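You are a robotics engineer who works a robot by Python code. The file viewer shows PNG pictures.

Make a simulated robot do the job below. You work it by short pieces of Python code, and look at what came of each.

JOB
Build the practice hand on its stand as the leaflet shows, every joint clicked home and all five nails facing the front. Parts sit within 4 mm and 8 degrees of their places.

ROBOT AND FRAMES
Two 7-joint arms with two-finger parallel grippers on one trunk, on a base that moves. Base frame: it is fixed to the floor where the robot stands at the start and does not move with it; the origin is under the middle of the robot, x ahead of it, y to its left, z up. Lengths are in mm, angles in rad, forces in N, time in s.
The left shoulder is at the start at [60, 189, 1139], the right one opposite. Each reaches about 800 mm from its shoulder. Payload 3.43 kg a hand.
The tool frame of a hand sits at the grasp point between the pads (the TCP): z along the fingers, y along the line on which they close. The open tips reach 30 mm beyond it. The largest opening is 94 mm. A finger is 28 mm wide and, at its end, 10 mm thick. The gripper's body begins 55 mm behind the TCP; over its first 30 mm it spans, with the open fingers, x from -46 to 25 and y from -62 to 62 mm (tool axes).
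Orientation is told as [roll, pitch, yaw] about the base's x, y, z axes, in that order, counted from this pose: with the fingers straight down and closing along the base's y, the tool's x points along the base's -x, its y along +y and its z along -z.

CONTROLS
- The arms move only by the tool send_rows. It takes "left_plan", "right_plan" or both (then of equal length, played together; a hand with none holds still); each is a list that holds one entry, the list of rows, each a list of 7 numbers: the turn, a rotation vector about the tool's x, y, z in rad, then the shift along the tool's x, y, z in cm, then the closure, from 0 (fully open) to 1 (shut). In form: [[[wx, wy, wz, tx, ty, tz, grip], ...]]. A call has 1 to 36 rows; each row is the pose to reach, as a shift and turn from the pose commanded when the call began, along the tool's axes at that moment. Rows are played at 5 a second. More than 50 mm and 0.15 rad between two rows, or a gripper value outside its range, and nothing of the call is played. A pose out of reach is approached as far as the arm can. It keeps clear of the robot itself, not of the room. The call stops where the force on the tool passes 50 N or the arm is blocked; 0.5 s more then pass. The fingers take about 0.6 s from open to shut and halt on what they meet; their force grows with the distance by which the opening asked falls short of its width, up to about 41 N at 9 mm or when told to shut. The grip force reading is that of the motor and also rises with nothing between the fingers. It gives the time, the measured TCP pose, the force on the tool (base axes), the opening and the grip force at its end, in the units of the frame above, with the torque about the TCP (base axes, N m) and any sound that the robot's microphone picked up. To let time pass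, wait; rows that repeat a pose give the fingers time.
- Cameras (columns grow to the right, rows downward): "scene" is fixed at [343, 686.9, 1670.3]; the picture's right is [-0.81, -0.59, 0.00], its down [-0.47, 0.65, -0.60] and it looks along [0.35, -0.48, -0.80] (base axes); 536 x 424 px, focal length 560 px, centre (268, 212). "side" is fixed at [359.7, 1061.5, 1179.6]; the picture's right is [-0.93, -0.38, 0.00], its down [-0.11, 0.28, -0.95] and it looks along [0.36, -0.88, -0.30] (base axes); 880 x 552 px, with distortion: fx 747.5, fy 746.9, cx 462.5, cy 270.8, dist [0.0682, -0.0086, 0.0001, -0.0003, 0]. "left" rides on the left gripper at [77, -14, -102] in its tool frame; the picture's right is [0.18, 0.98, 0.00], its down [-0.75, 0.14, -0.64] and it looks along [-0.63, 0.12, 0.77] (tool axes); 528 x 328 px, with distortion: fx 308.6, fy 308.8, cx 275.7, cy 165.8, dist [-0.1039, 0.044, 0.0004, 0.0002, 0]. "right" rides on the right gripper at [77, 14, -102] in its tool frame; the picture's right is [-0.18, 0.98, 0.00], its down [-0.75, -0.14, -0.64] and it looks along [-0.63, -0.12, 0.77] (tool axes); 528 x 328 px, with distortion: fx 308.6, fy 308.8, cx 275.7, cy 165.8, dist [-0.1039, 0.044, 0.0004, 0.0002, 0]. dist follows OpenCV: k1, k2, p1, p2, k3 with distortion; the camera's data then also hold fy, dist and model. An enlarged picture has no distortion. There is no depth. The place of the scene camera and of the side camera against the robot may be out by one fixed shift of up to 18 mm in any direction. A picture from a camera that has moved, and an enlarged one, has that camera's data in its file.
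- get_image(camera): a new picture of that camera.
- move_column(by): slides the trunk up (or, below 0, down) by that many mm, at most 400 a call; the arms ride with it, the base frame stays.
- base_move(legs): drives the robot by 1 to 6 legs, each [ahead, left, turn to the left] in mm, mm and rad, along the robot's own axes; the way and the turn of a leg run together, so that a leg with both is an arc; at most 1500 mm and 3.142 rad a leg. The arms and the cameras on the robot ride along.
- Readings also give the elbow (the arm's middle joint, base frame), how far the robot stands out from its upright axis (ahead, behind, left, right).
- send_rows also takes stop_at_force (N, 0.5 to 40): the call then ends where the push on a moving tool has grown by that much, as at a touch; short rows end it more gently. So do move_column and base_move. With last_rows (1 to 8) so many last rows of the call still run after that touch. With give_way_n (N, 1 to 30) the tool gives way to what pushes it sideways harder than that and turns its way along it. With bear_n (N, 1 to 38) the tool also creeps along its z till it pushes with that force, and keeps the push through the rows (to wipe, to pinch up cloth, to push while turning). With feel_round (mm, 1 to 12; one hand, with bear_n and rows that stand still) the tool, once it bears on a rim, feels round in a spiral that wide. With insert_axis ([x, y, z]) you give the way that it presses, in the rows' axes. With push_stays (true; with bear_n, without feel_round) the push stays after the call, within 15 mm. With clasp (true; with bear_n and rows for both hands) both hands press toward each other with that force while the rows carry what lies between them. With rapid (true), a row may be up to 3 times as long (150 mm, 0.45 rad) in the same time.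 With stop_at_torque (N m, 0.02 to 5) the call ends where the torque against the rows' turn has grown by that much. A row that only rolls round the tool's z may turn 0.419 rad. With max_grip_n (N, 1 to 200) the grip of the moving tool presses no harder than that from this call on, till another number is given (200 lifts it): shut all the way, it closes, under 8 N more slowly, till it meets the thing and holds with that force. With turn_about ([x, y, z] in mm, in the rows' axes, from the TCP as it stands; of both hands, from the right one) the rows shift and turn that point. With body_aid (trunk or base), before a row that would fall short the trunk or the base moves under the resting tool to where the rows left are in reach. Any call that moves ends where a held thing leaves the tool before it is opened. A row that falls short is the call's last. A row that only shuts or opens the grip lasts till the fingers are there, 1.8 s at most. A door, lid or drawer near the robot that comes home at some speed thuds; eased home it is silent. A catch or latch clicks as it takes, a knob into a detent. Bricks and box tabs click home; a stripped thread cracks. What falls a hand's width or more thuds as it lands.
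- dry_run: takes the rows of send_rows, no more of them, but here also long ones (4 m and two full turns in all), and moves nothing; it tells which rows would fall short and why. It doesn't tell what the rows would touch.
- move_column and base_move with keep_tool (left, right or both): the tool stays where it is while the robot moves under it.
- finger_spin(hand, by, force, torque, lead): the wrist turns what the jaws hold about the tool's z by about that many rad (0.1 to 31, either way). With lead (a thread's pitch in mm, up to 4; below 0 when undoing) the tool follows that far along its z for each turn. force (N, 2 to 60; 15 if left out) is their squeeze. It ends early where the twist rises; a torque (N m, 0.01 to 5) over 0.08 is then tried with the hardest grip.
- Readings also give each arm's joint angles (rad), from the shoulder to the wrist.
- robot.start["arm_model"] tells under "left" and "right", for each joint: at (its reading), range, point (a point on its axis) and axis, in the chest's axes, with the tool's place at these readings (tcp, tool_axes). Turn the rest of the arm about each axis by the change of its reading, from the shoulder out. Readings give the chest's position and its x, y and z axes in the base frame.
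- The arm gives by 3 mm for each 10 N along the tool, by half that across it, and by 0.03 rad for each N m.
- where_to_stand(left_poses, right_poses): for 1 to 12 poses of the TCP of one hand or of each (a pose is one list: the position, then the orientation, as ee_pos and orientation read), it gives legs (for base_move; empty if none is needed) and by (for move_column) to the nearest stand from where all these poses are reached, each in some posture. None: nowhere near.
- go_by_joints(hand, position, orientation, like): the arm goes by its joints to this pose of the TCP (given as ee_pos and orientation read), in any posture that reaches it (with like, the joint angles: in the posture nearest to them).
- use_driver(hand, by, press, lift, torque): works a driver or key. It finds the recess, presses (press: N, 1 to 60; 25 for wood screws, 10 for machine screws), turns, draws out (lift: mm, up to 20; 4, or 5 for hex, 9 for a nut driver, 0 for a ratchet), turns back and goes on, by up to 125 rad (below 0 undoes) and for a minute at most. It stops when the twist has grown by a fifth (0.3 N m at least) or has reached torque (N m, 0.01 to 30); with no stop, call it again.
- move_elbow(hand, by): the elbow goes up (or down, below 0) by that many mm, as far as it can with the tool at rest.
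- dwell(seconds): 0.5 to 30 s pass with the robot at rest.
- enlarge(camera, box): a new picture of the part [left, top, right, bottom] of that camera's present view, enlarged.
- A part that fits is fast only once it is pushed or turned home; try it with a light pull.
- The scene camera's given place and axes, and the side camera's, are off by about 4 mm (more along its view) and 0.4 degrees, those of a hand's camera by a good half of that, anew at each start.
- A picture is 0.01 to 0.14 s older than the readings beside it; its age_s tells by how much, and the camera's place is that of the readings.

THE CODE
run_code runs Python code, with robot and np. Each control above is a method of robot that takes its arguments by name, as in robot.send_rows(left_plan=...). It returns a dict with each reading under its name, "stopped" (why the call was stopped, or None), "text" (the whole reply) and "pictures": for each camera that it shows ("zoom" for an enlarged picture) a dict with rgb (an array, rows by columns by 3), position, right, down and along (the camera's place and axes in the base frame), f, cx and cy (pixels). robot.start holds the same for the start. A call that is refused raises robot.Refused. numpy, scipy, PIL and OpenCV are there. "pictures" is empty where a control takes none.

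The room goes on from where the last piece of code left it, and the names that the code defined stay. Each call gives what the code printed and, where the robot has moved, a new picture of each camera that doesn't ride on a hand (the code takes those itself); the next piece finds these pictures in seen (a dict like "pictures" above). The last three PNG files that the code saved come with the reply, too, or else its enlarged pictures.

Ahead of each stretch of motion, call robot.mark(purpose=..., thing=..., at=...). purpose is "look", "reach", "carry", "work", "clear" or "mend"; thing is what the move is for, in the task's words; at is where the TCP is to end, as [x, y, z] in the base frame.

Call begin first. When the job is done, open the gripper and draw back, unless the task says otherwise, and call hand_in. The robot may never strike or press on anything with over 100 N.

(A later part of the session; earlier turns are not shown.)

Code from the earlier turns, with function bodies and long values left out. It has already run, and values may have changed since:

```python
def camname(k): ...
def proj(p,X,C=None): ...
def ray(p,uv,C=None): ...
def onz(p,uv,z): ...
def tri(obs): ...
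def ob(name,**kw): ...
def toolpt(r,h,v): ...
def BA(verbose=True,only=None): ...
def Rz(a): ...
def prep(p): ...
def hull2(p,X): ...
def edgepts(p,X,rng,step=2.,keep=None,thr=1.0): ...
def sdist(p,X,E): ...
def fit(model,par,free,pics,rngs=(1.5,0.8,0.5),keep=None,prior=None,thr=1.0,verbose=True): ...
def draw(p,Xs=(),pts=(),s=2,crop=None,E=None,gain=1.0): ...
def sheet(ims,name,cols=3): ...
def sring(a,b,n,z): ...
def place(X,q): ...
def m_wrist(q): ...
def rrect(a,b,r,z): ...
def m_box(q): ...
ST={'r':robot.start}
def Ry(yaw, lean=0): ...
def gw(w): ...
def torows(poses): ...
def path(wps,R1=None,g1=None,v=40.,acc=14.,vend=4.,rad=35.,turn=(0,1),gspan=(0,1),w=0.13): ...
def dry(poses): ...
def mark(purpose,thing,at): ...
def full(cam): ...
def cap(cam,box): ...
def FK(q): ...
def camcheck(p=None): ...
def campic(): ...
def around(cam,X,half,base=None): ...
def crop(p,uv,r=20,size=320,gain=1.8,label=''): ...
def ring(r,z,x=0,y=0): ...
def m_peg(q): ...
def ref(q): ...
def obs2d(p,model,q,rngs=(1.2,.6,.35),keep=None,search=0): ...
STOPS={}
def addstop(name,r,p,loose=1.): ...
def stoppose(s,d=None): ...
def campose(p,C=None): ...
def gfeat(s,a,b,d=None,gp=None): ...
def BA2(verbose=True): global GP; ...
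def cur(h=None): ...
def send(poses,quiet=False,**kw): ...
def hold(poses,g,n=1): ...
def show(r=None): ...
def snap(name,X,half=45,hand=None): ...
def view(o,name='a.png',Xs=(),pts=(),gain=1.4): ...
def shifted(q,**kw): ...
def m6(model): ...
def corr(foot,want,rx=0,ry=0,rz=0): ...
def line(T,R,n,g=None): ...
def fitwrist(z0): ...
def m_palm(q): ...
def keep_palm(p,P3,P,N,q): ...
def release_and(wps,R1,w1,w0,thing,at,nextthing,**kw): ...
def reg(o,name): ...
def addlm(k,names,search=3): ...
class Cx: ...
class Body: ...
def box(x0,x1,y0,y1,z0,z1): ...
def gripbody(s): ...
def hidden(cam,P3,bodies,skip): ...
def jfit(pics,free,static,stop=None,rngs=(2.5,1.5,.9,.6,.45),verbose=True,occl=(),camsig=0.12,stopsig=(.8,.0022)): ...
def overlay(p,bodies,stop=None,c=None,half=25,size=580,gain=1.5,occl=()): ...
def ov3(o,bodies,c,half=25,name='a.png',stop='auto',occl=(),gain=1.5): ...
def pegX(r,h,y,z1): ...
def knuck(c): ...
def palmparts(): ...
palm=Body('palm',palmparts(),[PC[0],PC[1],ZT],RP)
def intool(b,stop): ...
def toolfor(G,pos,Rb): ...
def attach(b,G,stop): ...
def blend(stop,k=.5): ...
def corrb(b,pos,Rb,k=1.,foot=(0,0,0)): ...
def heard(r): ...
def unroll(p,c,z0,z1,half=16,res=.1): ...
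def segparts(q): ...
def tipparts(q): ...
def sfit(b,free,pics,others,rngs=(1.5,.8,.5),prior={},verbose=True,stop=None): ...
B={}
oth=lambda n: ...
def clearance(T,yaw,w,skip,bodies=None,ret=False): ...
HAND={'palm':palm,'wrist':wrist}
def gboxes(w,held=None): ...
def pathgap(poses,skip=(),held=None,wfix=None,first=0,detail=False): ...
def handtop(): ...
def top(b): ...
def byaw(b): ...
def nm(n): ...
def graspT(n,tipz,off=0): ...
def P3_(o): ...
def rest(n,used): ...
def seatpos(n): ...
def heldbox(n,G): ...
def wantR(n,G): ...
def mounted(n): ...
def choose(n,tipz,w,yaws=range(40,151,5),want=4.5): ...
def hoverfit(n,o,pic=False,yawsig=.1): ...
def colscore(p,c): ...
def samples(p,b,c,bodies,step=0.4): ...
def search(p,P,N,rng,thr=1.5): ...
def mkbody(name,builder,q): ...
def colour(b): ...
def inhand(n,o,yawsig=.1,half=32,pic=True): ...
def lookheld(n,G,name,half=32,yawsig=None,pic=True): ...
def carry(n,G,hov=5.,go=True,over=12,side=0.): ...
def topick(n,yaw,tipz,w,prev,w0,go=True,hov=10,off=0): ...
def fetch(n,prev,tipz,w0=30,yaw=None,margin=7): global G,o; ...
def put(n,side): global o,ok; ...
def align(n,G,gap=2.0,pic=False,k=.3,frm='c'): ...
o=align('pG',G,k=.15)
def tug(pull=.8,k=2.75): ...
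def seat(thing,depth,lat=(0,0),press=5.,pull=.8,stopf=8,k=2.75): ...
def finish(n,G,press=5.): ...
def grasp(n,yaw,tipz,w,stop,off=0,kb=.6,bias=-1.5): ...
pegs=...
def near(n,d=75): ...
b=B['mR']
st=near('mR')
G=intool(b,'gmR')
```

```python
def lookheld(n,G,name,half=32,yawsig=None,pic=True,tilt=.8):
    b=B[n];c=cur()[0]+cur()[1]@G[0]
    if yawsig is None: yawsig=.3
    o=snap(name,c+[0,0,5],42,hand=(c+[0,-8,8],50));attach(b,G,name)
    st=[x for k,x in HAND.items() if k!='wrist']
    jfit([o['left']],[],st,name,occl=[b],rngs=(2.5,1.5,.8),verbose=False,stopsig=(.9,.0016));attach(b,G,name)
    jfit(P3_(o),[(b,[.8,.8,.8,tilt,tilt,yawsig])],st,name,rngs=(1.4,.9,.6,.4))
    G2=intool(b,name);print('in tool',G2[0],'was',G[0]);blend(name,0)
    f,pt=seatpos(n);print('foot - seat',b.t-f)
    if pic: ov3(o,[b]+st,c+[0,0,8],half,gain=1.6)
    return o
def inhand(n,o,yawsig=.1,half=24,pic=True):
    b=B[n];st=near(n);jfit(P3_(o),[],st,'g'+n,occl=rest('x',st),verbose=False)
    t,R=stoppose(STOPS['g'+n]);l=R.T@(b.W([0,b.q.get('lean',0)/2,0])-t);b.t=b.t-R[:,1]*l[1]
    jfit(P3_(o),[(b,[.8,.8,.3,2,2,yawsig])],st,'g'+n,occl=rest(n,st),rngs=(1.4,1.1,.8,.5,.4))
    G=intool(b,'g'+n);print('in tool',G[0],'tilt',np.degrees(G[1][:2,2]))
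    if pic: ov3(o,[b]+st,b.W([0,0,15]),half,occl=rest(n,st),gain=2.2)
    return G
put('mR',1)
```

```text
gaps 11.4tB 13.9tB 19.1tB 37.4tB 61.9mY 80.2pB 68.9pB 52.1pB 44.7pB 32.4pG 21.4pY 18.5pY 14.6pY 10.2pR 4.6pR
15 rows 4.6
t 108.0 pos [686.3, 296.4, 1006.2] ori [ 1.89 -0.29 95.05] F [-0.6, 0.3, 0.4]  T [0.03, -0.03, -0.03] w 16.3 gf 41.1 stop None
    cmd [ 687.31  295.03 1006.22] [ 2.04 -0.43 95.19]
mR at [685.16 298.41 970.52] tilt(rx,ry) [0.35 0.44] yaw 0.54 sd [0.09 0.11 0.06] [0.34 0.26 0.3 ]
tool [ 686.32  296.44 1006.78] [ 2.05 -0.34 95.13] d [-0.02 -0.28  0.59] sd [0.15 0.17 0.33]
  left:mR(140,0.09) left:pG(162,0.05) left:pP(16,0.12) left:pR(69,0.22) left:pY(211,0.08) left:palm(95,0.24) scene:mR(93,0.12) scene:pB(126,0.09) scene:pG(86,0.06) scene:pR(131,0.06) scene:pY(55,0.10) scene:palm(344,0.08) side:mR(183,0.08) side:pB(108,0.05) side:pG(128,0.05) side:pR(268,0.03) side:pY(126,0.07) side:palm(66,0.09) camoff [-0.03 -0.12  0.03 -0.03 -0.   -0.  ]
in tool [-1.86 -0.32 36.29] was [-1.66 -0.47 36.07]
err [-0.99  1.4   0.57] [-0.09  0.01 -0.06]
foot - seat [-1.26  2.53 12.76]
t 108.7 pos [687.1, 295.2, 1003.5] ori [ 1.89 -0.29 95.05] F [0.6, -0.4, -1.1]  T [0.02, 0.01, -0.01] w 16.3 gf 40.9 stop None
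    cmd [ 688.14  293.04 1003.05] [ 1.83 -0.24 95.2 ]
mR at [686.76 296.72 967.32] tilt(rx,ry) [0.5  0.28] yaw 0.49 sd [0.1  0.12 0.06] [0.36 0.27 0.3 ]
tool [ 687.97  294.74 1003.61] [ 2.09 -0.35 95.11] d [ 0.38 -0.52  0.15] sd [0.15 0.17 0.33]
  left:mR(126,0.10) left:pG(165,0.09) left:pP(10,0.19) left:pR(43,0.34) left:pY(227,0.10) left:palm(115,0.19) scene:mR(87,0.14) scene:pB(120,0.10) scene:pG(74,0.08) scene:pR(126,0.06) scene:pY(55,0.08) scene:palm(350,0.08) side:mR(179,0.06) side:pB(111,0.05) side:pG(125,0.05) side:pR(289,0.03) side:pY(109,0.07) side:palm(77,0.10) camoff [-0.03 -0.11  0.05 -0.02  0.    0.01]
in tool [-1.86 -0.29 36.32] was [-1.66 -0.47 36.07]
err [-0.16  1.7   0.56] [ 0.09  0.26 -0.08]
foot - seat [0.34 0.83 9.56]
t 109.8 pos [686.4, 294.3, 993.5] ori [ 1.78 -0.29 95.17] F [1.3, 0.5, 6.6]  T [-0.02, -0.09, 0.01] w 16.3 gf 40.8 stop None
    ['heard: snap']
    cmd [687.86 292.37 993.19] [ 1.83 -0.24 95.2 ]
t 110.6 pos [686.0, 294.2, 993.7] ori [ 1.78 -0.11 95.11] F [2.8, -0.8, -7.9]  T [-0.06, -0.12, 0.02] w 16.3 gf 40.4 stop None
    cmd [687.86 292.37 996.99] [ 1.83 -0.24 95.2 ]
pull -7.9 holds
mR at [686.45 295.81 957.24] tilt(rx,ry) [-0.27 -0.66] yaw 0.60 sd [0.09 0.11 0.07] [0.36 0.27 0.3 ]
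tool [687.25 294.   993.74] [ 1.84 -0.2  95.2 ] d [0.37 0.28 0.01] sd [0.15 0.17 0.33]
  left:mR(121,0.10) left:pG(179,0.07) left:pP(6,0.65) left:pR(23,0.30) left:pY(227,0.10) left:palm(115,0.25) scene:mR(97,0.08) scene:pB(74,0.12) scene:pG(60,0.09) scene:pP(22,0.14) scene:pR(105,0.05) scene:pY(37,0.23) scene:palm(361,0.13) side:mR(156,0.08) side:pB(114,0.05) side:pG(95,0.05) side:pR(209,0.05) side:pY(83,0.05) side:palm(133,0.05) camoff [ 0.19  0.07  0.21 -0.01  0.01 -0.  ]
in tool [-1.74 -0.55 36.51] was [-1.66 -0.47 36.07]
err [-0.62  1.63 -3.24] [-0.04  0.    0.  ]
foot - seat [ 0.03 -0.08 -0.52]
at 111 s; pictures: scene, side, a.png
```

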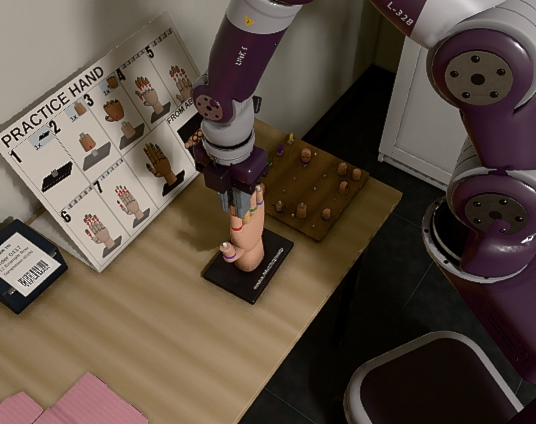

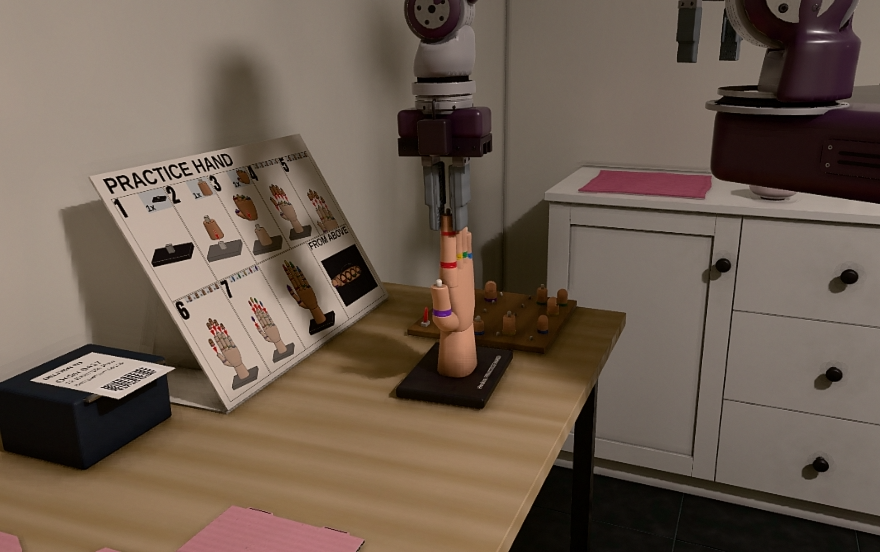

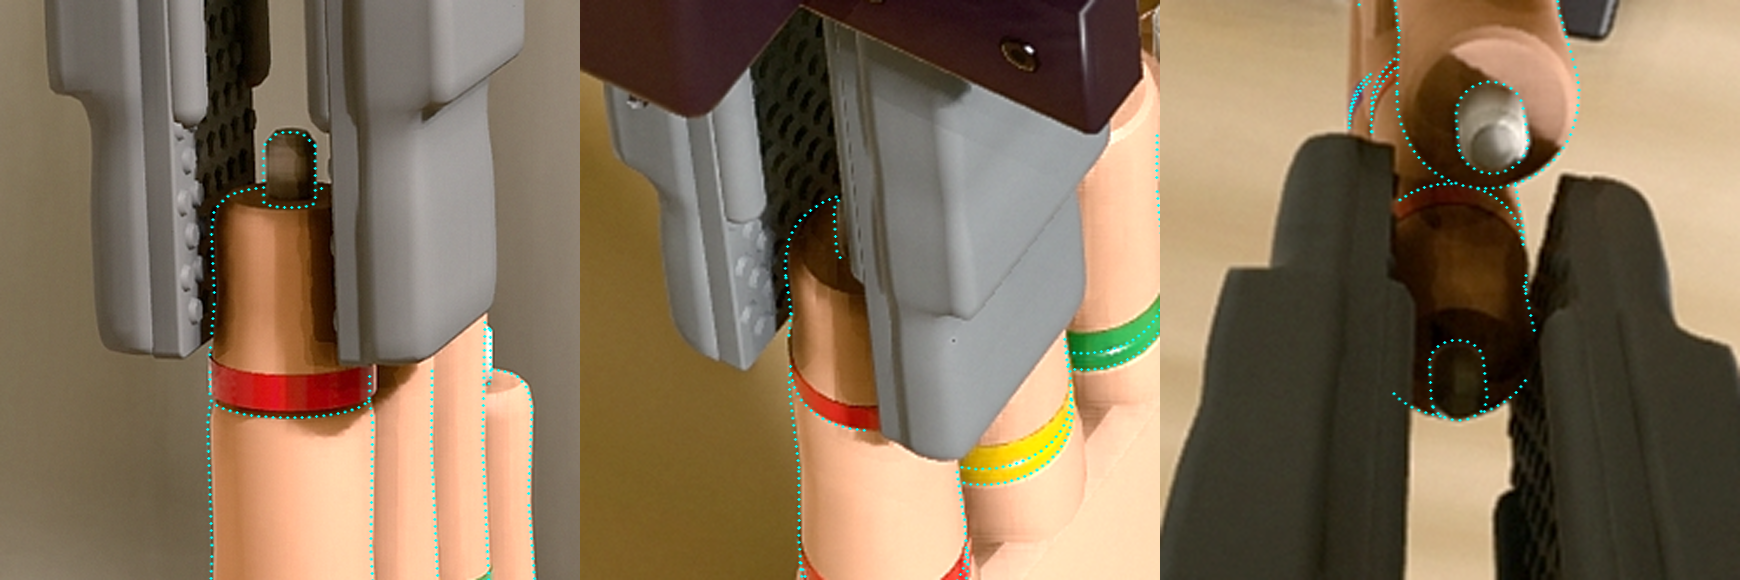

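```python
def tug(pull=.8,k=2.75):
    t3,R=cur();g=ST['g'];f=ST['r']['left_wrist_force'][2];up=f/k+1.3 if f>10 else f/4+1.4
    r=send([(t3+[0,0,d],R,g) for d in((up*.6,up,up) if up>3.5 else (up,up))])
    if -2.5<r['left_wrist_force'][2]: r=send([(cur()[0]+[0,0,(3.5+r['left_wrist_force'][2])/3.5],R,g)]*2)
    ok=r['left_wrist_force'][2]<-2.0;print('pull',r['left_wrist_force'][2],'holds' if ok else 'unclear');return ok
mounted('mR');fetch('mY','mR',8,w0=28)
```

```text
mY [(40, 19.0), (45, 17.5), (50, 15.8), (55, 13.9), (60, 12.0), (65, 10.5), (70, 9.3), (75, 8.7), (80, 8.6), (85, 9.0), (90, 9.9), (95, 11.1), (100, 11.9), (105, 12.4), (110, 12.5), (115, 12.3), (120, 11.9), (125, 11.0), (130, 9.9), (135, 9.0), (140, 8.5), (145, 8.7), (150, 9.4)]
gaps 5.3mR 5.6mR 13.9mR 25.9mR 38.0pG 40.8pB 40.0pB 47.8pB 51.0pB 48.8pB 31.8mY 19.8mY 15.1mY
13 rows, gap 5.3
t 112.2 pos [686.3, 294.5, 993.6] ori [ 1.89 -0.29 95.28] F [0.0, 0.9, -0.5] [0.18, 0.11, 0.08] T [-0.03, 0.0, -0.04] w 28.2 gf 0.1 stop None
    cmd [687.55 293.18 996.12] [ 1.83 -0.24 95.2 ]
t 115.3 pos [669.9, 118.2, 844.4] ori [ 0.   -0.11 95.05] F [-0.2, -0.1, 0.1]  T [0.0, -0.01, 0.03] w 26.2 gf 0.2 stop None
    cmd [669.36 119.58 844.67] [ 0.  0. 95.]
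mY at [669.35 119.58 771.39] tilt(rx,ry) [ 0.   -0.01] yaw -0.00 sd [0.04 0.06 0.04] [0.05 0.05 0.1 ]
tool [670.98 118.5  843.86] [ 0.02 -0.19 95.18] d [ 0.2   0.2  -0.22] sd [0.16 0.18 0.18]
  left:mB(199,0.10) left:mY(221,0.06) left:pegs(146,0.09) scene:mB(209,0.07) scene:mY(210,0.06) scene:pegs(234,0.11) side:mB(173,0.04) side:mY(236,0.05) side:pegs(275,0.05) camoff [-0.04  0.03 -0.06 -0.04  0.01  0.  ]
moved [-0.02 -0.    0.03]
err [ 1.62 -1.09 -0.81] [0.19 0.04 0.18]
clear (11.1, 'mB')
t 116.6 pos [667.3, 120.0, 810.8] ori [-0.29  0.29 95.17] F [0.3, 0.4, -0.5]  T [0.02, 0.01, 0.01] w 26.2 gf 0.1 stop None
    cmd [669.48 118.09 809.39] [ 0.  0. 95.]
at grasp, tool off by [-0.98  1.23 -0.68]
t 117.1 pos [666.8, 119.0, 810.9] ori [-0.17  0.29 95.17] F [0.2, 0.2, 0.1] [-0.1, 0.56, 0.04] T [-0.03, -0.02, 0.01] w 16.0 gf 41.4 stop None
    cmd [669.48 118.09 809.39] [ 0.  0. 95.]
mY at [667.81 119.75 772.13] tilt(rx,ry) [0.73 0.64] yaw 0.00 sd [0.08 0.08 0.06] [0.3  0.21 0.1 ]
tool [667.78 119.17 810.19] [-0.1   0.27 95.17] d [0.44 0.2  0.34] sd [0.14 0.14 0.16]
  left:mB(216,0.06) left:mY(153,0.09) left:pegs(92,0.10) scene:mB(211,0.07) scene:mY(85,0.10) scene:pegs(173,0.10) side:mB(171,0.05) side:mY(148,0.06) side:pegs(201,0.06) camoff [-0.03 -0.04 -0.06  0.01  0.01 -0.01]
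in tool [-0.76 -0.02 38.06] tilt [ 1.06 -0.67]
err [-1.7   1.08  0.8 ] [-0.26 -0.12  0.17]
at 117 s; pictures: scene, side, a.png
```

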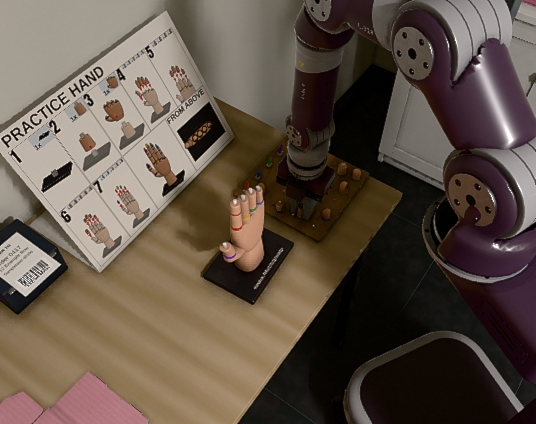

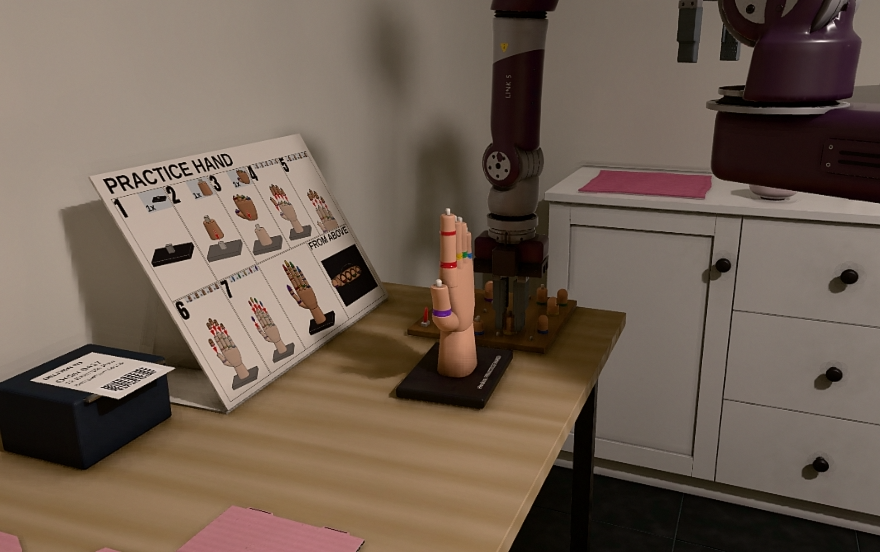

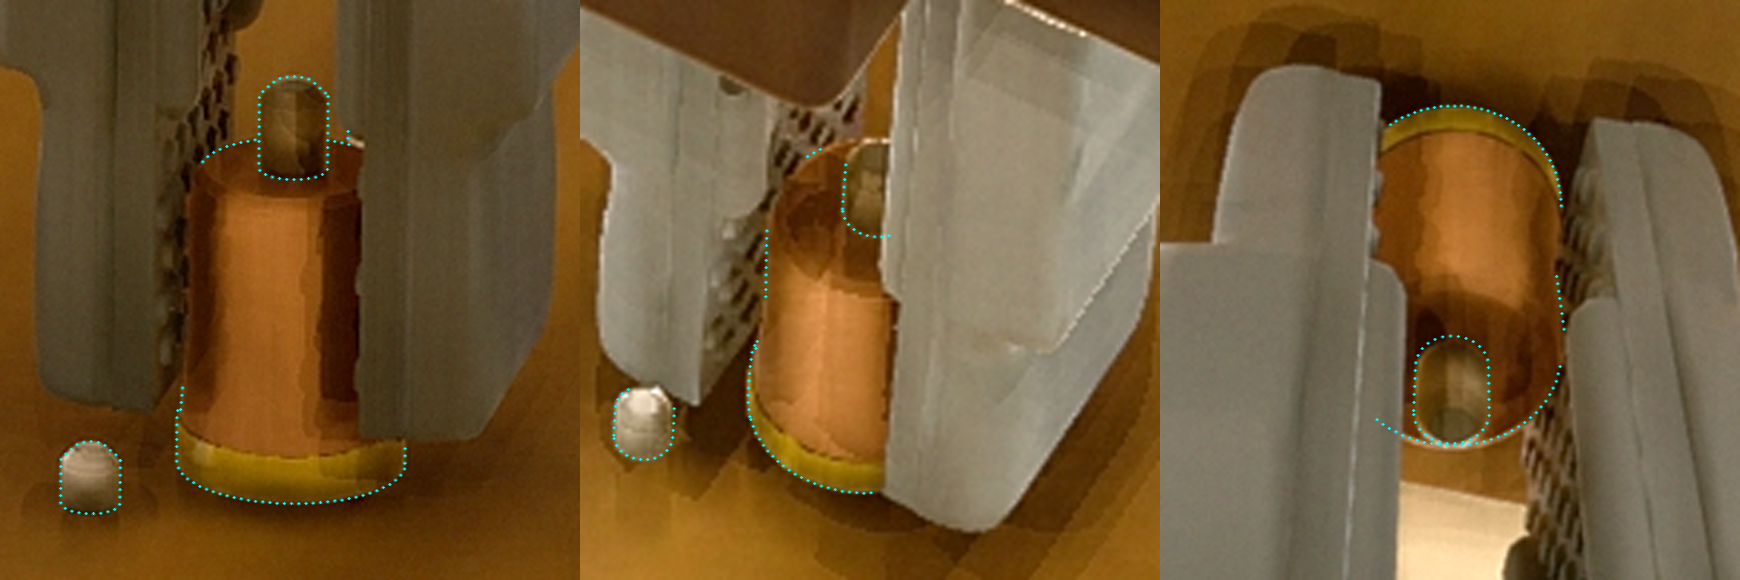

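```python
grasp.__defaults__=(0,.25,-1.2)
put('mY',-3)
```

```text
gaps 16.7mB 17.1mB 24.7mB 42.5mB 47.9pB 52.2pB 45.2pB 43.7pB 44.0pB 36.2pG 29.3pY 18.3mR 9.1mR 4.7pY
14 rows 4.7
t 120.3 pos [687.8, 271.4, 1017.4] ori [-0.69  1.32 94.94] F [-0.7, 0.5, -0.8]  T [-0.03, 0.01, 0.01] w 16.0 gf 40.7 stop None
    cmd [ 688.22  270.93 1017.09] [-0.67  1.06 95.2 ]
mY at [687.82 271.39 979.52] tilt(rx,ry) [-0.07 -0.09] yaw -0.17 sd [0.11 0.09 0.06] [0.27 0.25 0.3 ]
tool [ 687.46  271.44 1017.17] [-0.66  1.24 95.02] d [0.02 0.09 0.04] sd [0.15 0.19 0.3 ]
  left:mR(31,0.10) left:mY(148,0.11) left:pB(132,0.09) left:pG(186,0.09) left:pY(55,0.15) left:palm(208,0.18) scene:mR(218,0.09) scene:mY(86,0.05) scene:pB(110,0.07) scene:pG(74,0.05) scene:pR(93,0.06) scene:pY(124,0.07) scene:palm(207,0.09) side:mR(236,0.05) side:mY(138,0.07) side:pB(90,0.04) side:pG(134,0.04) side:pR(104,0.02) side:pY(129,0.06) camoff [-0.02 -0.15  0.06 -0.02  0.   -0.  ]
in tool [-0.74  0.08 37.65] was [-0.76 -0.02 38.06]
err [-0.76  0.51  0.08] [-0.18 -0.01 -0.18]
foot - seat [-0.58 -2.62 12.89]
t 121.2 pos [688.8, 275.1, 1013.3] ori [-0.69  1.32 94.94] F [-0.1, 1.0, -0.3]  T [0.0, 0.0, -0.01] w 16.0 gf 41.4 stop None
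    cmd [ 688.6   273.68 1013.62] [-0.63  1.02 95.2 ]
mY at [689.39 274.84 975.23] tilt(rx,ry) [-0.34 -0.45] yaw -0.21 sd [0.1  0.09 0.07] [0.31 0.25 0.3 ]
tool [ 688.97  275.17 1012.88] [-0.64  1.26 95.  ] d [ 0.39 -0.13 -0.52] sd [0.15 0.19 0.29]
  left:mR(44,0.17) left:mY(143,0.14) left:pB(107,0.06) left:pG(191,0.10) left:pY(67,0.16) left:palm(194,0.14) scene:mR(217,0.11) scene:mY(85,0.07) scene:pB(123,0.08) scene:pG(74,0.05) scene:pR(104,0.06) scene:pY(76,0.07) scene:palm(229,0.09) side:mR(235,0.06) side:mY(127,0.11) side:pB(98,0.05) side:pG(141,0.04) side:pR(119,0.02) side:pY(123,0.07) side:palm(4,0.30) camoff [-0.02 -0.15  0.07  0.08  0.01  0.01]
in tool [-0.46  0.03 37.65] was [-0.76 -0.02 38.06]
err [ 0.37  1.49 -0.74] [-0.24 -0.03 -0.2 ]
foot - seat [0.99 0.82 8.6 ]
t 122.4 pos [688.0, 274.1, 1006.1] ori [-0.8   1.32 94.94] F [0.1, 0.6, 0.7]  T [0.0, 0.0, -0.01] w 16.0 gf 40.6 stop None
    cmd [ 687.81  273.03 1004.72] [-0.63  1.02 95.2 ]
t 123.2 pos [687.5, 274.0, 1005.0] ori [-0.8   1.2  94.82] F [1.9, -0.5, 9.6]  T [0.06, 0.04, -0.04] w 16.0 gf 40.6 stop None
    ['heard: snap']
    cmd [687.81 273.03 999.72] [-0.63  1.02 95.2 ]
t 123.8 pos [687.6, 274.1, 1005.0] ori [-0.63  1.2  94.94] F [0.9, -0.7, 2.5]  T [0.06, 0.02, -0.09] w 16.0 gf 40.8 stop None
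    cmd [ 687.81  273.03 1003.52] [-0.63  1.02 95.2 ]
t 124.3 pos [687.6, 274.1, 1005.0] ori [-0.52  1.2  94.94] F [1.2, -1.6, -3.5]  T [0.04, 0.0, -0.07] w 16.0 gf 41.4 stop None
    cmd [ 687.81  273.03 1005.24] [-0.63  1.02 95.2 ]
pull -3.5 holds
mY at [688.38 274.14 966.86] tilt(rx,ry) [-0.28 -0.49] yaw -0.27 sd [0.1  0.11 0.07] [0.3  0.24 0.3 ]
tool [ 687.91  274.2  1004.69] [-0.5   1.15 94.89] d [0.02 0.14 0.3 ] sd [0.14 0.18 0.27]
  left:mR(71,0.16) left:mY(143,0.08) left:pB(140,0.08) left:pG(186,0.09) left:pY(50,0.17) left:palm(198,0.15) scene:mR(213,0.11) scene:mY(73,0.09) scene:pB(100,0.12) scene:pG(57,0.06) scene:pR(129,0.08) scene:pY(58,0.14) scene:palm(312,0.07) side:mR(237,0.05) side:mY(106,0.08) side:pB(111,0.06) side:pG(125,0.03) side:pR(161,0.03) side:pY(107,0.07) side:palm(66,0.10) camoff [ 0.02 -0.14  0.07  0.06  0.   -0.01]
in tool [-0.66 -0.14 37.82] was [-0.76 -0.02 38.06]
err [ 0.1   1.17 -0.55] [-0.14  0.11 -0.31]
foot - seat [-0.02  0.12  0.23]
at 124 s; pictures: scene, side, a.png
```

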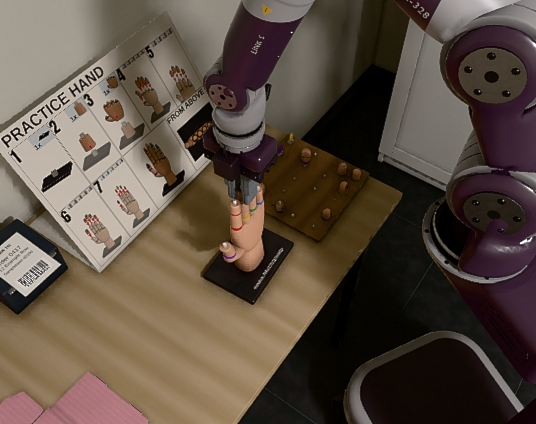

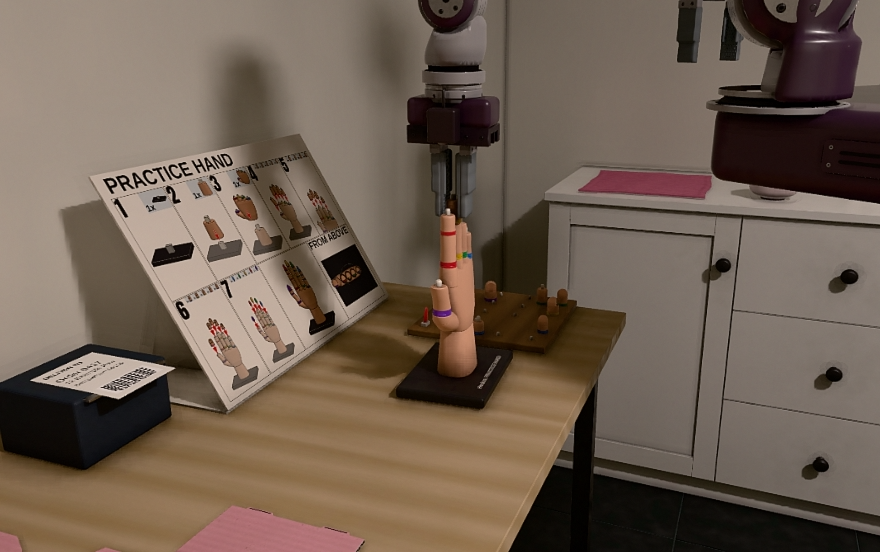

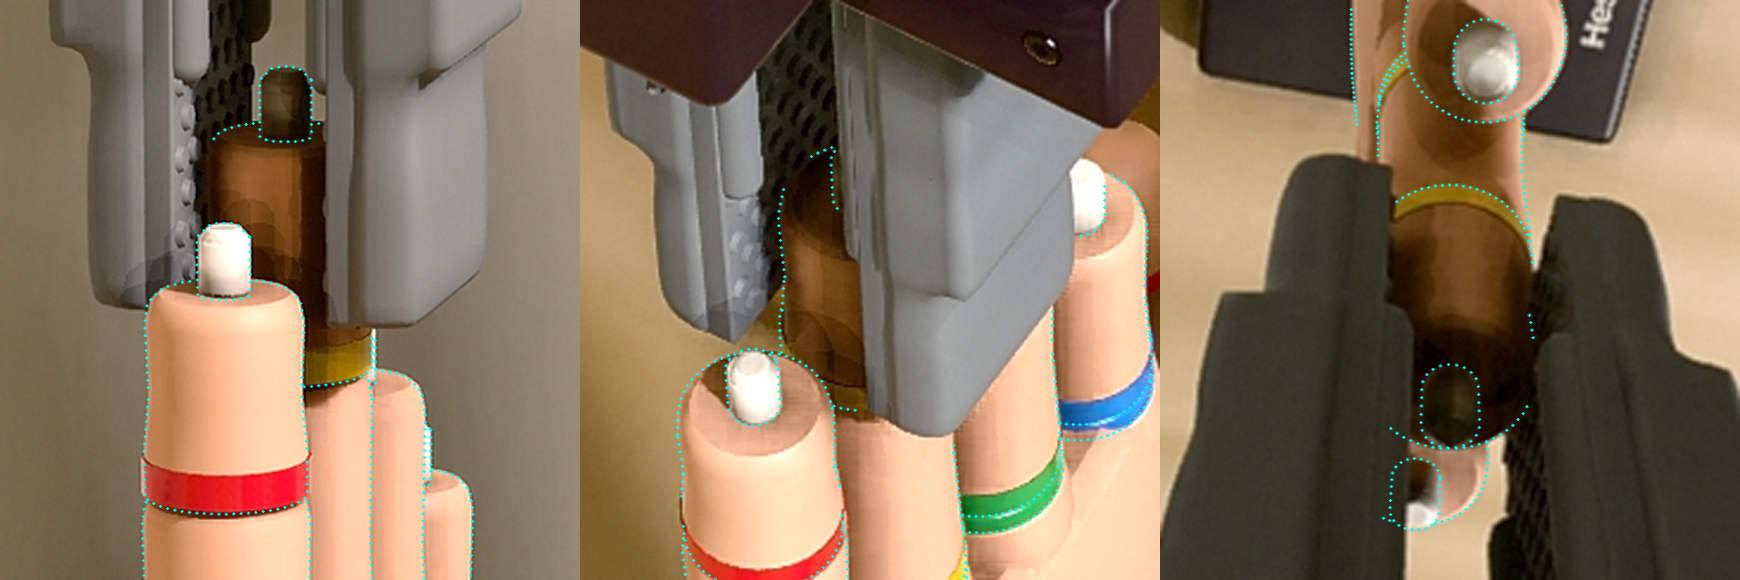

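```python
_clear=clearance
def clearance(T,yaw,w,skip,bodies=None,ret=False): return _clear(T,yaw,w,skip,{**B,'pegs':pegs})
mounted('mY')
for n,tz in(('mG',8),('mB',7)):
    w=2*B[n].q['rb']+7;print(n,[(yw,*clearance(graspT(n,tz),yw,w,[n])) for yw in range(0,191,10)])
```

```text
mG [(0, 8.2, 'pegs'), (10, 6.3, 'pegs'), (20, 4.1, 'pegs'), (30, 2.8, 'pegs'), (40, 2.8, 'pegs'), (50, 1.7, 'tG'), (60, -1.5, 'tG'), (70, -2.5, 'tG'), (80, -1.2, 'tG'), (90, 0.2, 'tG'), (100, 0.6, 'tG'), (110, 0.1, 'tG'), (120, -1.4, 'tG'), (130, -2.5, 'tG'), (140, -1.5, 'tG'), (150, 2.0, 'tG'), (160, 3.7, 'pegs'), (170, 6.0, 'pegs'), (180, 8.2, 'pegs'), (190, 6.3, 'pegs')]
mB [(0, 10.2, 'pegs'), (10, 7.3, 'pegs'), (20, 4.7, 'pegs'), (30, 2.4, 'pegs'), (40, 1.9, 'pegs'), (50, 1.9, 'pegs'), (60, 1.9, 'pegs'), (70, 1.9, 'pegs'), (80, 1.9, 'pegs'), (90, 1.9, 'pegs'), (100, 1.9, 'pegs'), (110, 1.9, 'pegs'), (120, 1.9, 'pegs'), (130, 1.9, 'pegs'), (140, 1.9, 'pegs'), (150, 2.8, 'pegs'), (160, 5.1, 'pegs'), (170, 7.8, 'pegs'), (180, 10.2, 'pegs'), (190, 7.3, 'pegs')]
at 124 s; pictures: none, as the robot has not moved
```

```python
fetch('mG','mY',8,w0=28,yaw=20)
```

```text
gaps 4.8mY 4.9mY 13.0mY 24.4mY 47.0mY 64.8pB 71.6pB 82.7pB 94.3pB 108.0pB 119.8pB 111.8mG 93.0mG 75.0mG 51.4mG 31.9mG 19.5mG 14.7mG
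18 rows, gap 4.8
t 124.9 pos [688.1, 274.4, 1006.1] ori [-0.57  1.2  94.94] F [0.5, 0.3, -0.7] [0.38, -0.15, -0.99] T [-0.01, -0.03, 0.02] w 27.8 gf 0.0 stop None
    cmd [ 687.86  273.61 1005.71] [-0.63  1.02 95.2 ]
t 128.9 pos [659.9, -20.6, 842.7] ori [-0.23 -0.23 19.65] F [-0.3, 0.3, 0.2]  T [-0.01, -0.02, 0.0] w 24.9 gf 0.2 stop None
    cmd [661.23 -19.25 842.66] [ 0.  0. 20.]
mG at [661.16 -19.09 771.32] tilt(rx,ry) [-0. -0.] yaw 0.00 sd [0.05 0.07 0.04] [0.05 0.05 0.1 ]
tool [660.13 -20.31 843.31] [-0.11 -0.23 19.69] d [-0.07 -0.28  0.27] sd [0.17 0.18 0.26]
  left:mG(233,0.09) left:pegs(169,0.11) scene:mG(103,0.07) scene:pegs(232,0.08) side:mG(230,0.05) side:pegs(330,0.05) camoff [-0.08  0.02 -0.09 -0.03  0.    0.  ]
moved [-0.07  0.15  0.02]
err [-1.1  -1.06  0.65] [-0.02 -0.26 -0.31]
clear (5.1, 'pegs')
t 130.1 pos [659.4, -19.5, 809.5] ori [-0.23 -0.23 19.65] F [-0.6, -0.6, -0.4]  T [-0.02, 0.01, 0.04] w 24.9 gf 0.1 stop None
    cmd [660.03 -19.5  809.32] [ 0.  0. 20.]
at grasp, tool off by [ 0.19  0.12 -0.61]
t 130.7 pos [659.6, -19.1, 809.8] ori [-0.23 -0.23 19.65] F [-0.3, -0.4, -0.1] [-0.32, 0.08, 0.22] T [0.03, 0.01, -0.02] w 14.9 gf 41.0 stop None
    cmd [660.03 -19.5  809.32] [ 0.  0. 20.]
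mG at [661.05 -18.76 771.48] tilt(rx,ry) [0.05 0.7 ] yaw -0.00 sd [0.09 0.14 0.08] [0.35 0.33 0.1 ]
tool [660.01 -19.18 810.51] [-0.11 -0.13 19.67] d [ 0.02 -0.34  0.73] sd [0.14 0.15 0.21]
  left:mG(120,0.06) left:pegs(148,0.06) scene:pegs(242,0.08) side:mG(52,0.04) side:pegs(372,0.06) camoff [-0.08  0.02 -0.09  0.    0.01 -0.01]
in tool [-1.03  0.12 39.03] tilt [-0.77 -0.39]
err [-0.01  0.32  1.19] [-0.06 -0.16 -0.33]
at 131 s; pictures: scene, side, a.png
```

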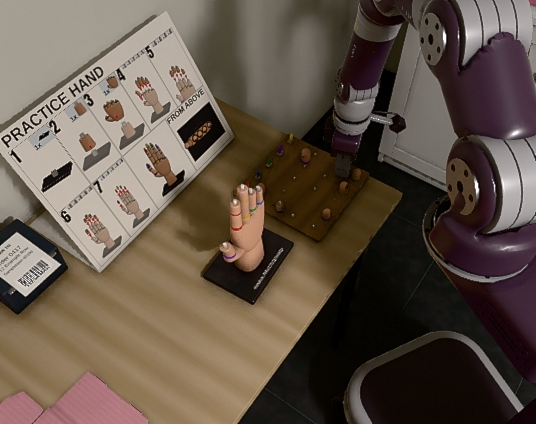

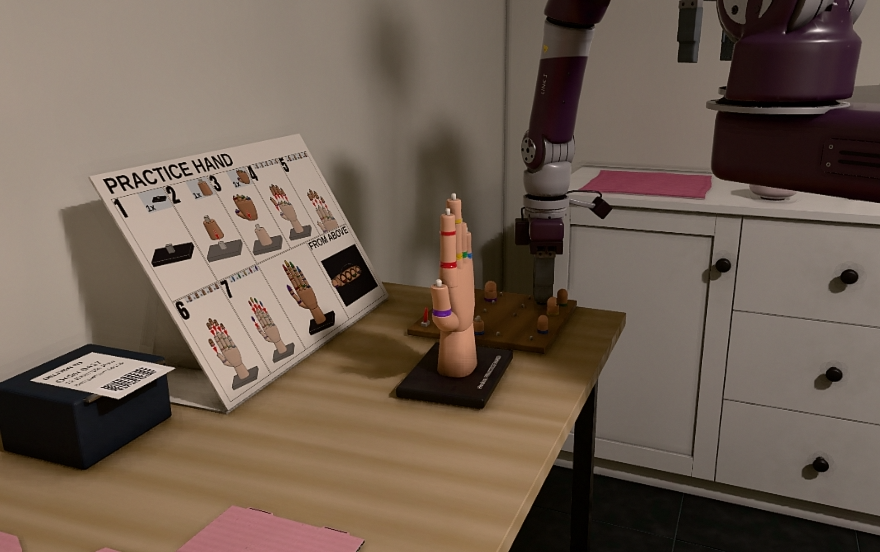

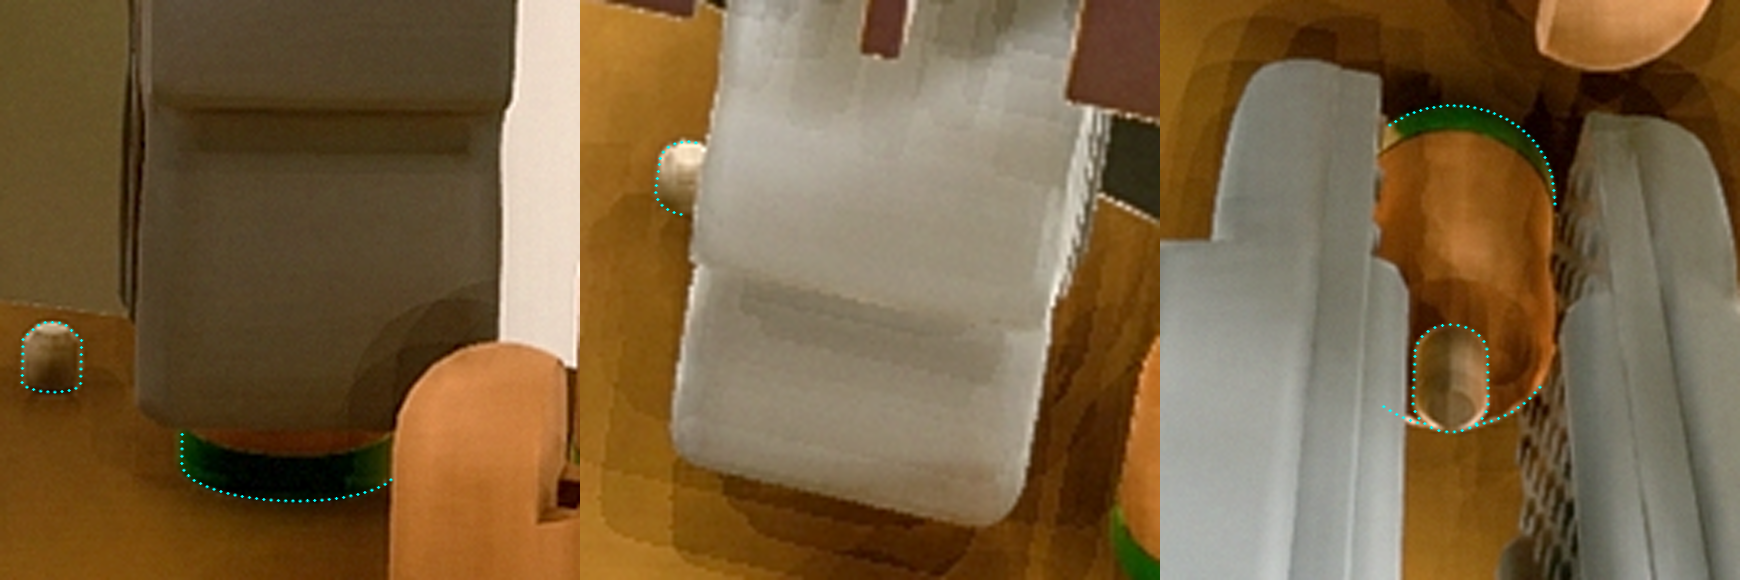

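```python
TPICS={k:[] for k in('tR','tY','tG','tB','tP')}
for k in('tG','tY'):
    p=around('left',B[k].W([0,0,14]),24,o['full']);p['stop']='gmG';TPICS[k].append(p)
sheet([draw(TPICS[k][0],s=1.4,gain=2) for k in('tG','tY')],'b.png')
put('mG',-3.5)
```

```text
gaps 7.7tG 7.8tG 16.9tG 36.3tG 59.3tY 71.5tY 83.7tY 98.0tY 113.8tY 113.3pB 101.0pB 85.9pB 69.7pB 54.2pB 45.4pB 28.2mY 11.7mY 5.7mY 4.9pG
19 rows 4.9
t 135.0 pos [690.3, 246.9, 1010.2] ori [-0.52 -0.8  95.34] F [-0.8, -0.1, 0.4]  T [-0.01, -0.01, -0.02] w 14.9 gf 41.1 stop None
    cmd [ 690.71  247.03 1011.13] [-0.39 -0.77 95.2 ]
mG at [691.38 248.34 970.44] tilt(rx,ry) [ 0.74 -0.22] yaw 75.64 sd [0.13 0.11 0.07] [0.32 0.31 0.3 ]
tool [ 690.97  247.09 1008.6 ] [-0.45 -0.81 95.31] d [-0.2  -0.12 -0.56] sd [0.15 0.22 0.28]
  left:mG(113,0.12) left:mR(34,0.07) left:mY(91,0.25) left:pB(204,0.16) left:pG(54,0.37) left:palm(281,0.16) scene:mG(63,0.08) scene:mR(216,0.11) scene:mY(220,0.09) scene:pB(91,0.09) scene:pG(97,0.07) scene:pR(49,0.04) scene:pY(69,0.05) scene:palm(144,0.08) side:mG(100,0.09) side:mR(238,0.05) side:mY(200,0.09) side:pB(96,0.05) side:pG(124,0.03) side:pR(115,0.03) side:pY(89,0.08) side:palm(1,0.18) camoff [-0.01 -0.21  0.09 -0.03 -0.01  0.01]
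in tool [-0.67 -0.22 38.17] was [-1.03  0.12 39.03]
err [ 0.26  0.06 -2.53] [ 0.05 -0.05  0.11]
foot - seat [ 0.98 -3.73 10.72]
t 136.0 pos [688.7, 250.7, 1009.1] ori [ 0.   -0.46 95.28] F [0.1, 0.1, 0.0]  T [0.05, -0.03, 0.0] w 14.9 gf 41.0 stop None
    cmd [ 689.89  251.05 1009.07] [-0.25 -0.41 95.2 ]
mG at [688.84 251.93 969.04] tilt(rx,ry) [ 0.4  -0.09] yaw 75.60 sd [0.13 0.11 0.07] [0.32 0.3  0.3 ]
tool [ 688.78  250.6  1007.91] [ 0.05 -0.55 95.27] d [-0.29 -0.14 -0.73] sd [0.15 0.23 0.34]
  left:mG(110,0.07) left:mR(30,0.23) left:mY(73,0.18) left:pB(211,0.16) left:pG(65,0.22) left:palm(308,0.15) scene:mG(62,0.06) scene:mR(216,0.13) scene:mY(219,0.08) scene:pB(69,0.06) scene:pG(75,0.06) scene:pR(75,0.05) scene:pY(87,0.07) scene:palm(186,0.12) side:mG(100,0.11) side:mR(237,0.04) side:mY(195,0.11) side:pB(101,0.07) side:pG(133,0.04) side:pR(127,0.03) side:pY(91,0.09) side:palm(11,0.28) camoff [-0.01 -0.17  0.08 -0.1  -0.01  0.01]
in tool [-0.94 -0.22 38.89] was [-1.03  0.12 39.03]
err [-1.11 -0.44 -1.15] [0.11 0.31 0.07]
foot - seat [-1.56 -0.15  9.32]
too far off
at 136 s; pictures: scene, side, b.png, a.png
```

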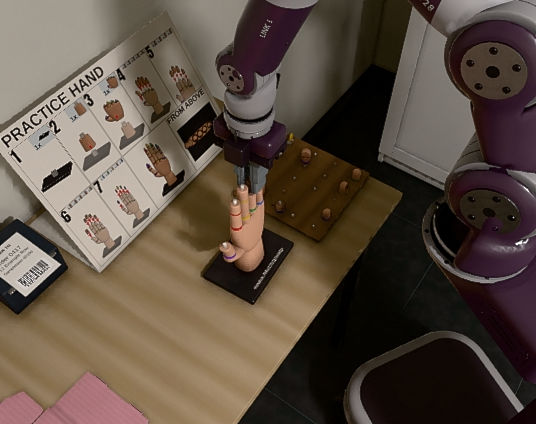

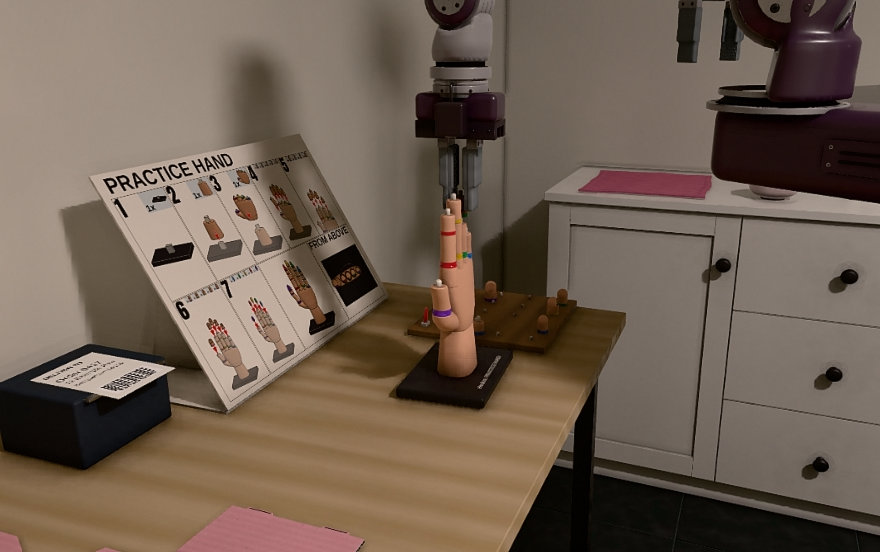

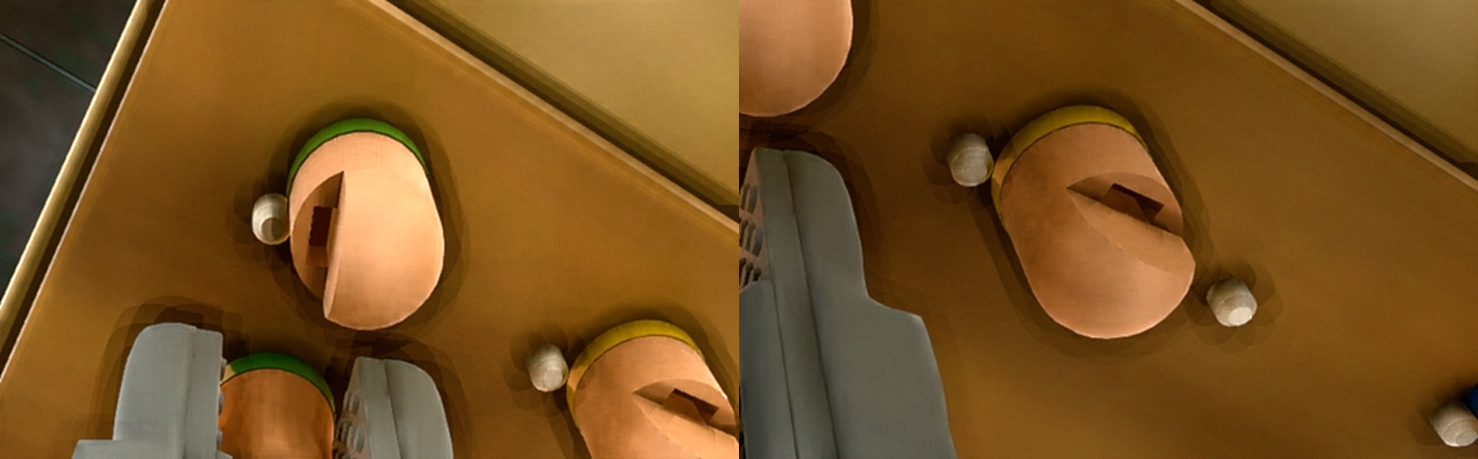

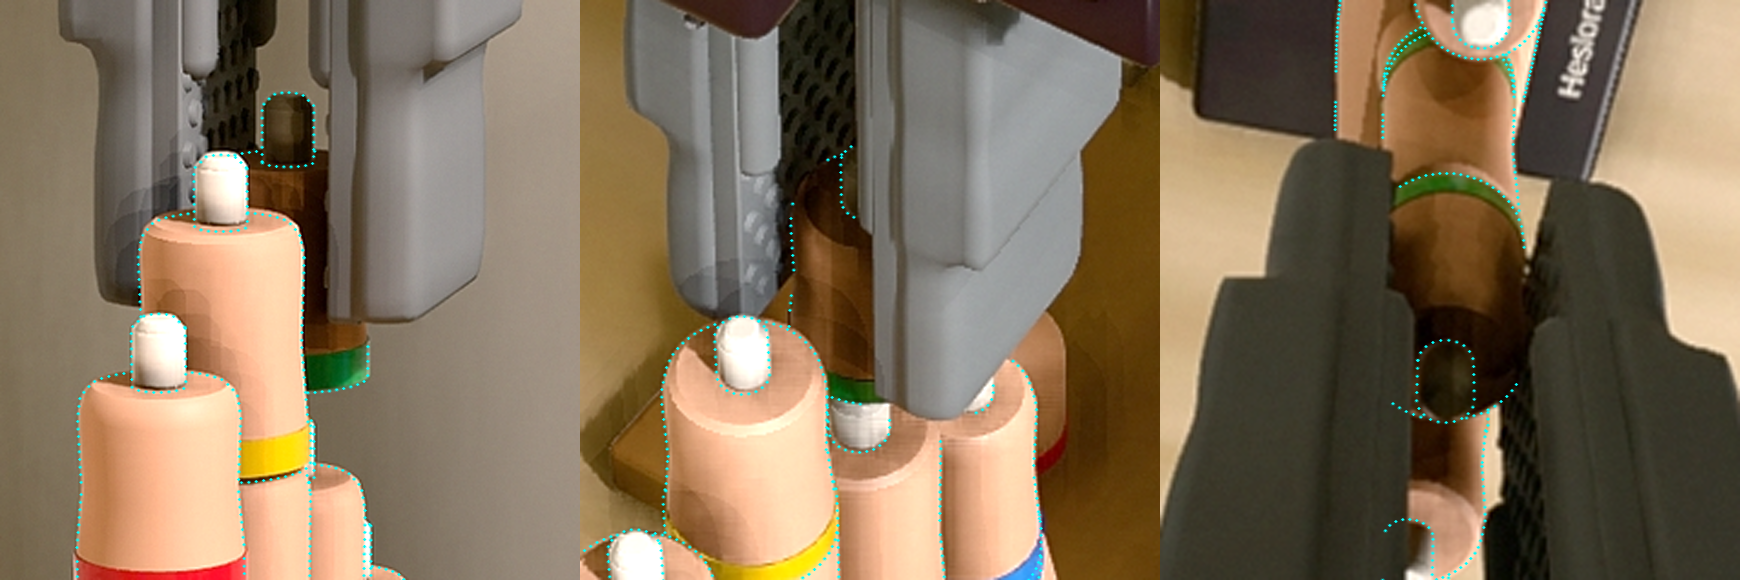

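```python
def align(n,G,gap=2.2,pic=False,k=(.7,.3,.4),frm='c'):
    b=B[n];f,pt=seatpos(n);Rb=wantR(n,G) if (n[0]=='t' or n=='pP') else Rz(np.radians(byaw(b)))
    err=stoppose(STOPS[frm+n])[0]-cur()[0]
    aim=pt+[0,0,gap]+np.array(k)*np.clip(err,-2,2)
    T,R=corrb(b,aim,Rb,.3);mark('carry',nm(n),T-[0,0,gap+7.3]);P=line(T,R,3);t=cur()[0];ex=palm.R[:,0]
    for i,u in((0,.8),(1,1.)): P[i]=(P[i][0]+ex*(((T-t)@ex)*u-(P[i][0]-t)@ex),P[i][1],P[i][2])
    send(P)
    return lookheld(n,G,'a'+n,pic=pic)
def finish(n,G,press=5.):
    b=B[n];f,pt=seatpos(n);e=b.t-f
    if np.linalg.norm(e[:2])>2.0 or e[2]<7.3 and np.linalg.norm(e[:2])>1.1: print('too far off');return False
    ok=seat(nm(n),e[2],lat=-.7*e[:2],press=press)
    o=lookheld(n,G,'i'+n);return ok
ok=finish('mG',G)
```

```text
t 137.2 pos [692.0, 250.0, 998.8] ori [-0.17 -0.29 95.17] F [0.8, -1.3, 1.7]  T [-0.12, -0.05, -0.02] w 14.9 gf 40.7 stop None
    ['heard: snap']
    cmd [690.98 251.15 999.45] [-0.25 -0.41 95.2 ]
t 137.7 pos [692.0, 250.4, 998.8] ori [-0.06 -0.17 95.17] F [1.4, -2.6, -2.1]  T [-0.17, -0.07, -0.02] w 14.9 gf 41.3 stop None
    cmd [ 690.98  251.15 1001.27] [-0.25 -0.41 95.2 ]
t 138.2 pos [692.0, 250.4, 998.8] ori [-0.06 -0.17 95.17] F [0.6, -2.5, -5.7]  T [-0.19, -0.08, -0.02] w 14.9 gf 40.7 stop None
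    cmd [ 690.98  251.15 1001.67] [-0.25 -0.41 95.2 ]
pull -5.7 holds
mG at [690.24 252.17 959.7 ] tilt(rx,ry) [0.1  0.26] yaw 75.58 sd [0.13 0.12 0.08] [0.33 0.31 0.3 ]
tool [690.3  251.15 998.26] [-0.05 -0.26 95.26] d [-0.98  0.51 -0.62] sd [0.15 0.21 0.27]
  left:mG(114,0.09) left:mR(34,0.07) left:mY(92,0.20) left:pB(202,0.13) left:pG(54,0.29) left:pY(2,0.37) left:palm(264,0.12) scene:mG(42,0.07) scene:mR(206,0.19) scene:mY(225,0.09) scene:pB(68,0.11) scene:pG(47,0.05) scene:pR(90,0.07) scene:pY(87,0.06) scene:palm(193,0.09) side:mG(53,0.08) side:mR(236,0.05) side:mY(189,0.10) side:pB(109,0.05) side:pG(98,0.03) side:pR(161,0.04) side:pY(108,0.09) side:palm(60,0.07) camoff [ 0.09 -0.09  0.09  0.06 -0.02 -0.01]
in tool [-0.85  0.01 38.56] was [-1.03  0.12 39.03]
err [-0.68 -0.   -3.41] [-0.17  0.18  0.06]
foot - seat [-0.16  0.09 -0.02]
at 138 s; pictures: scene, side, a.png
```

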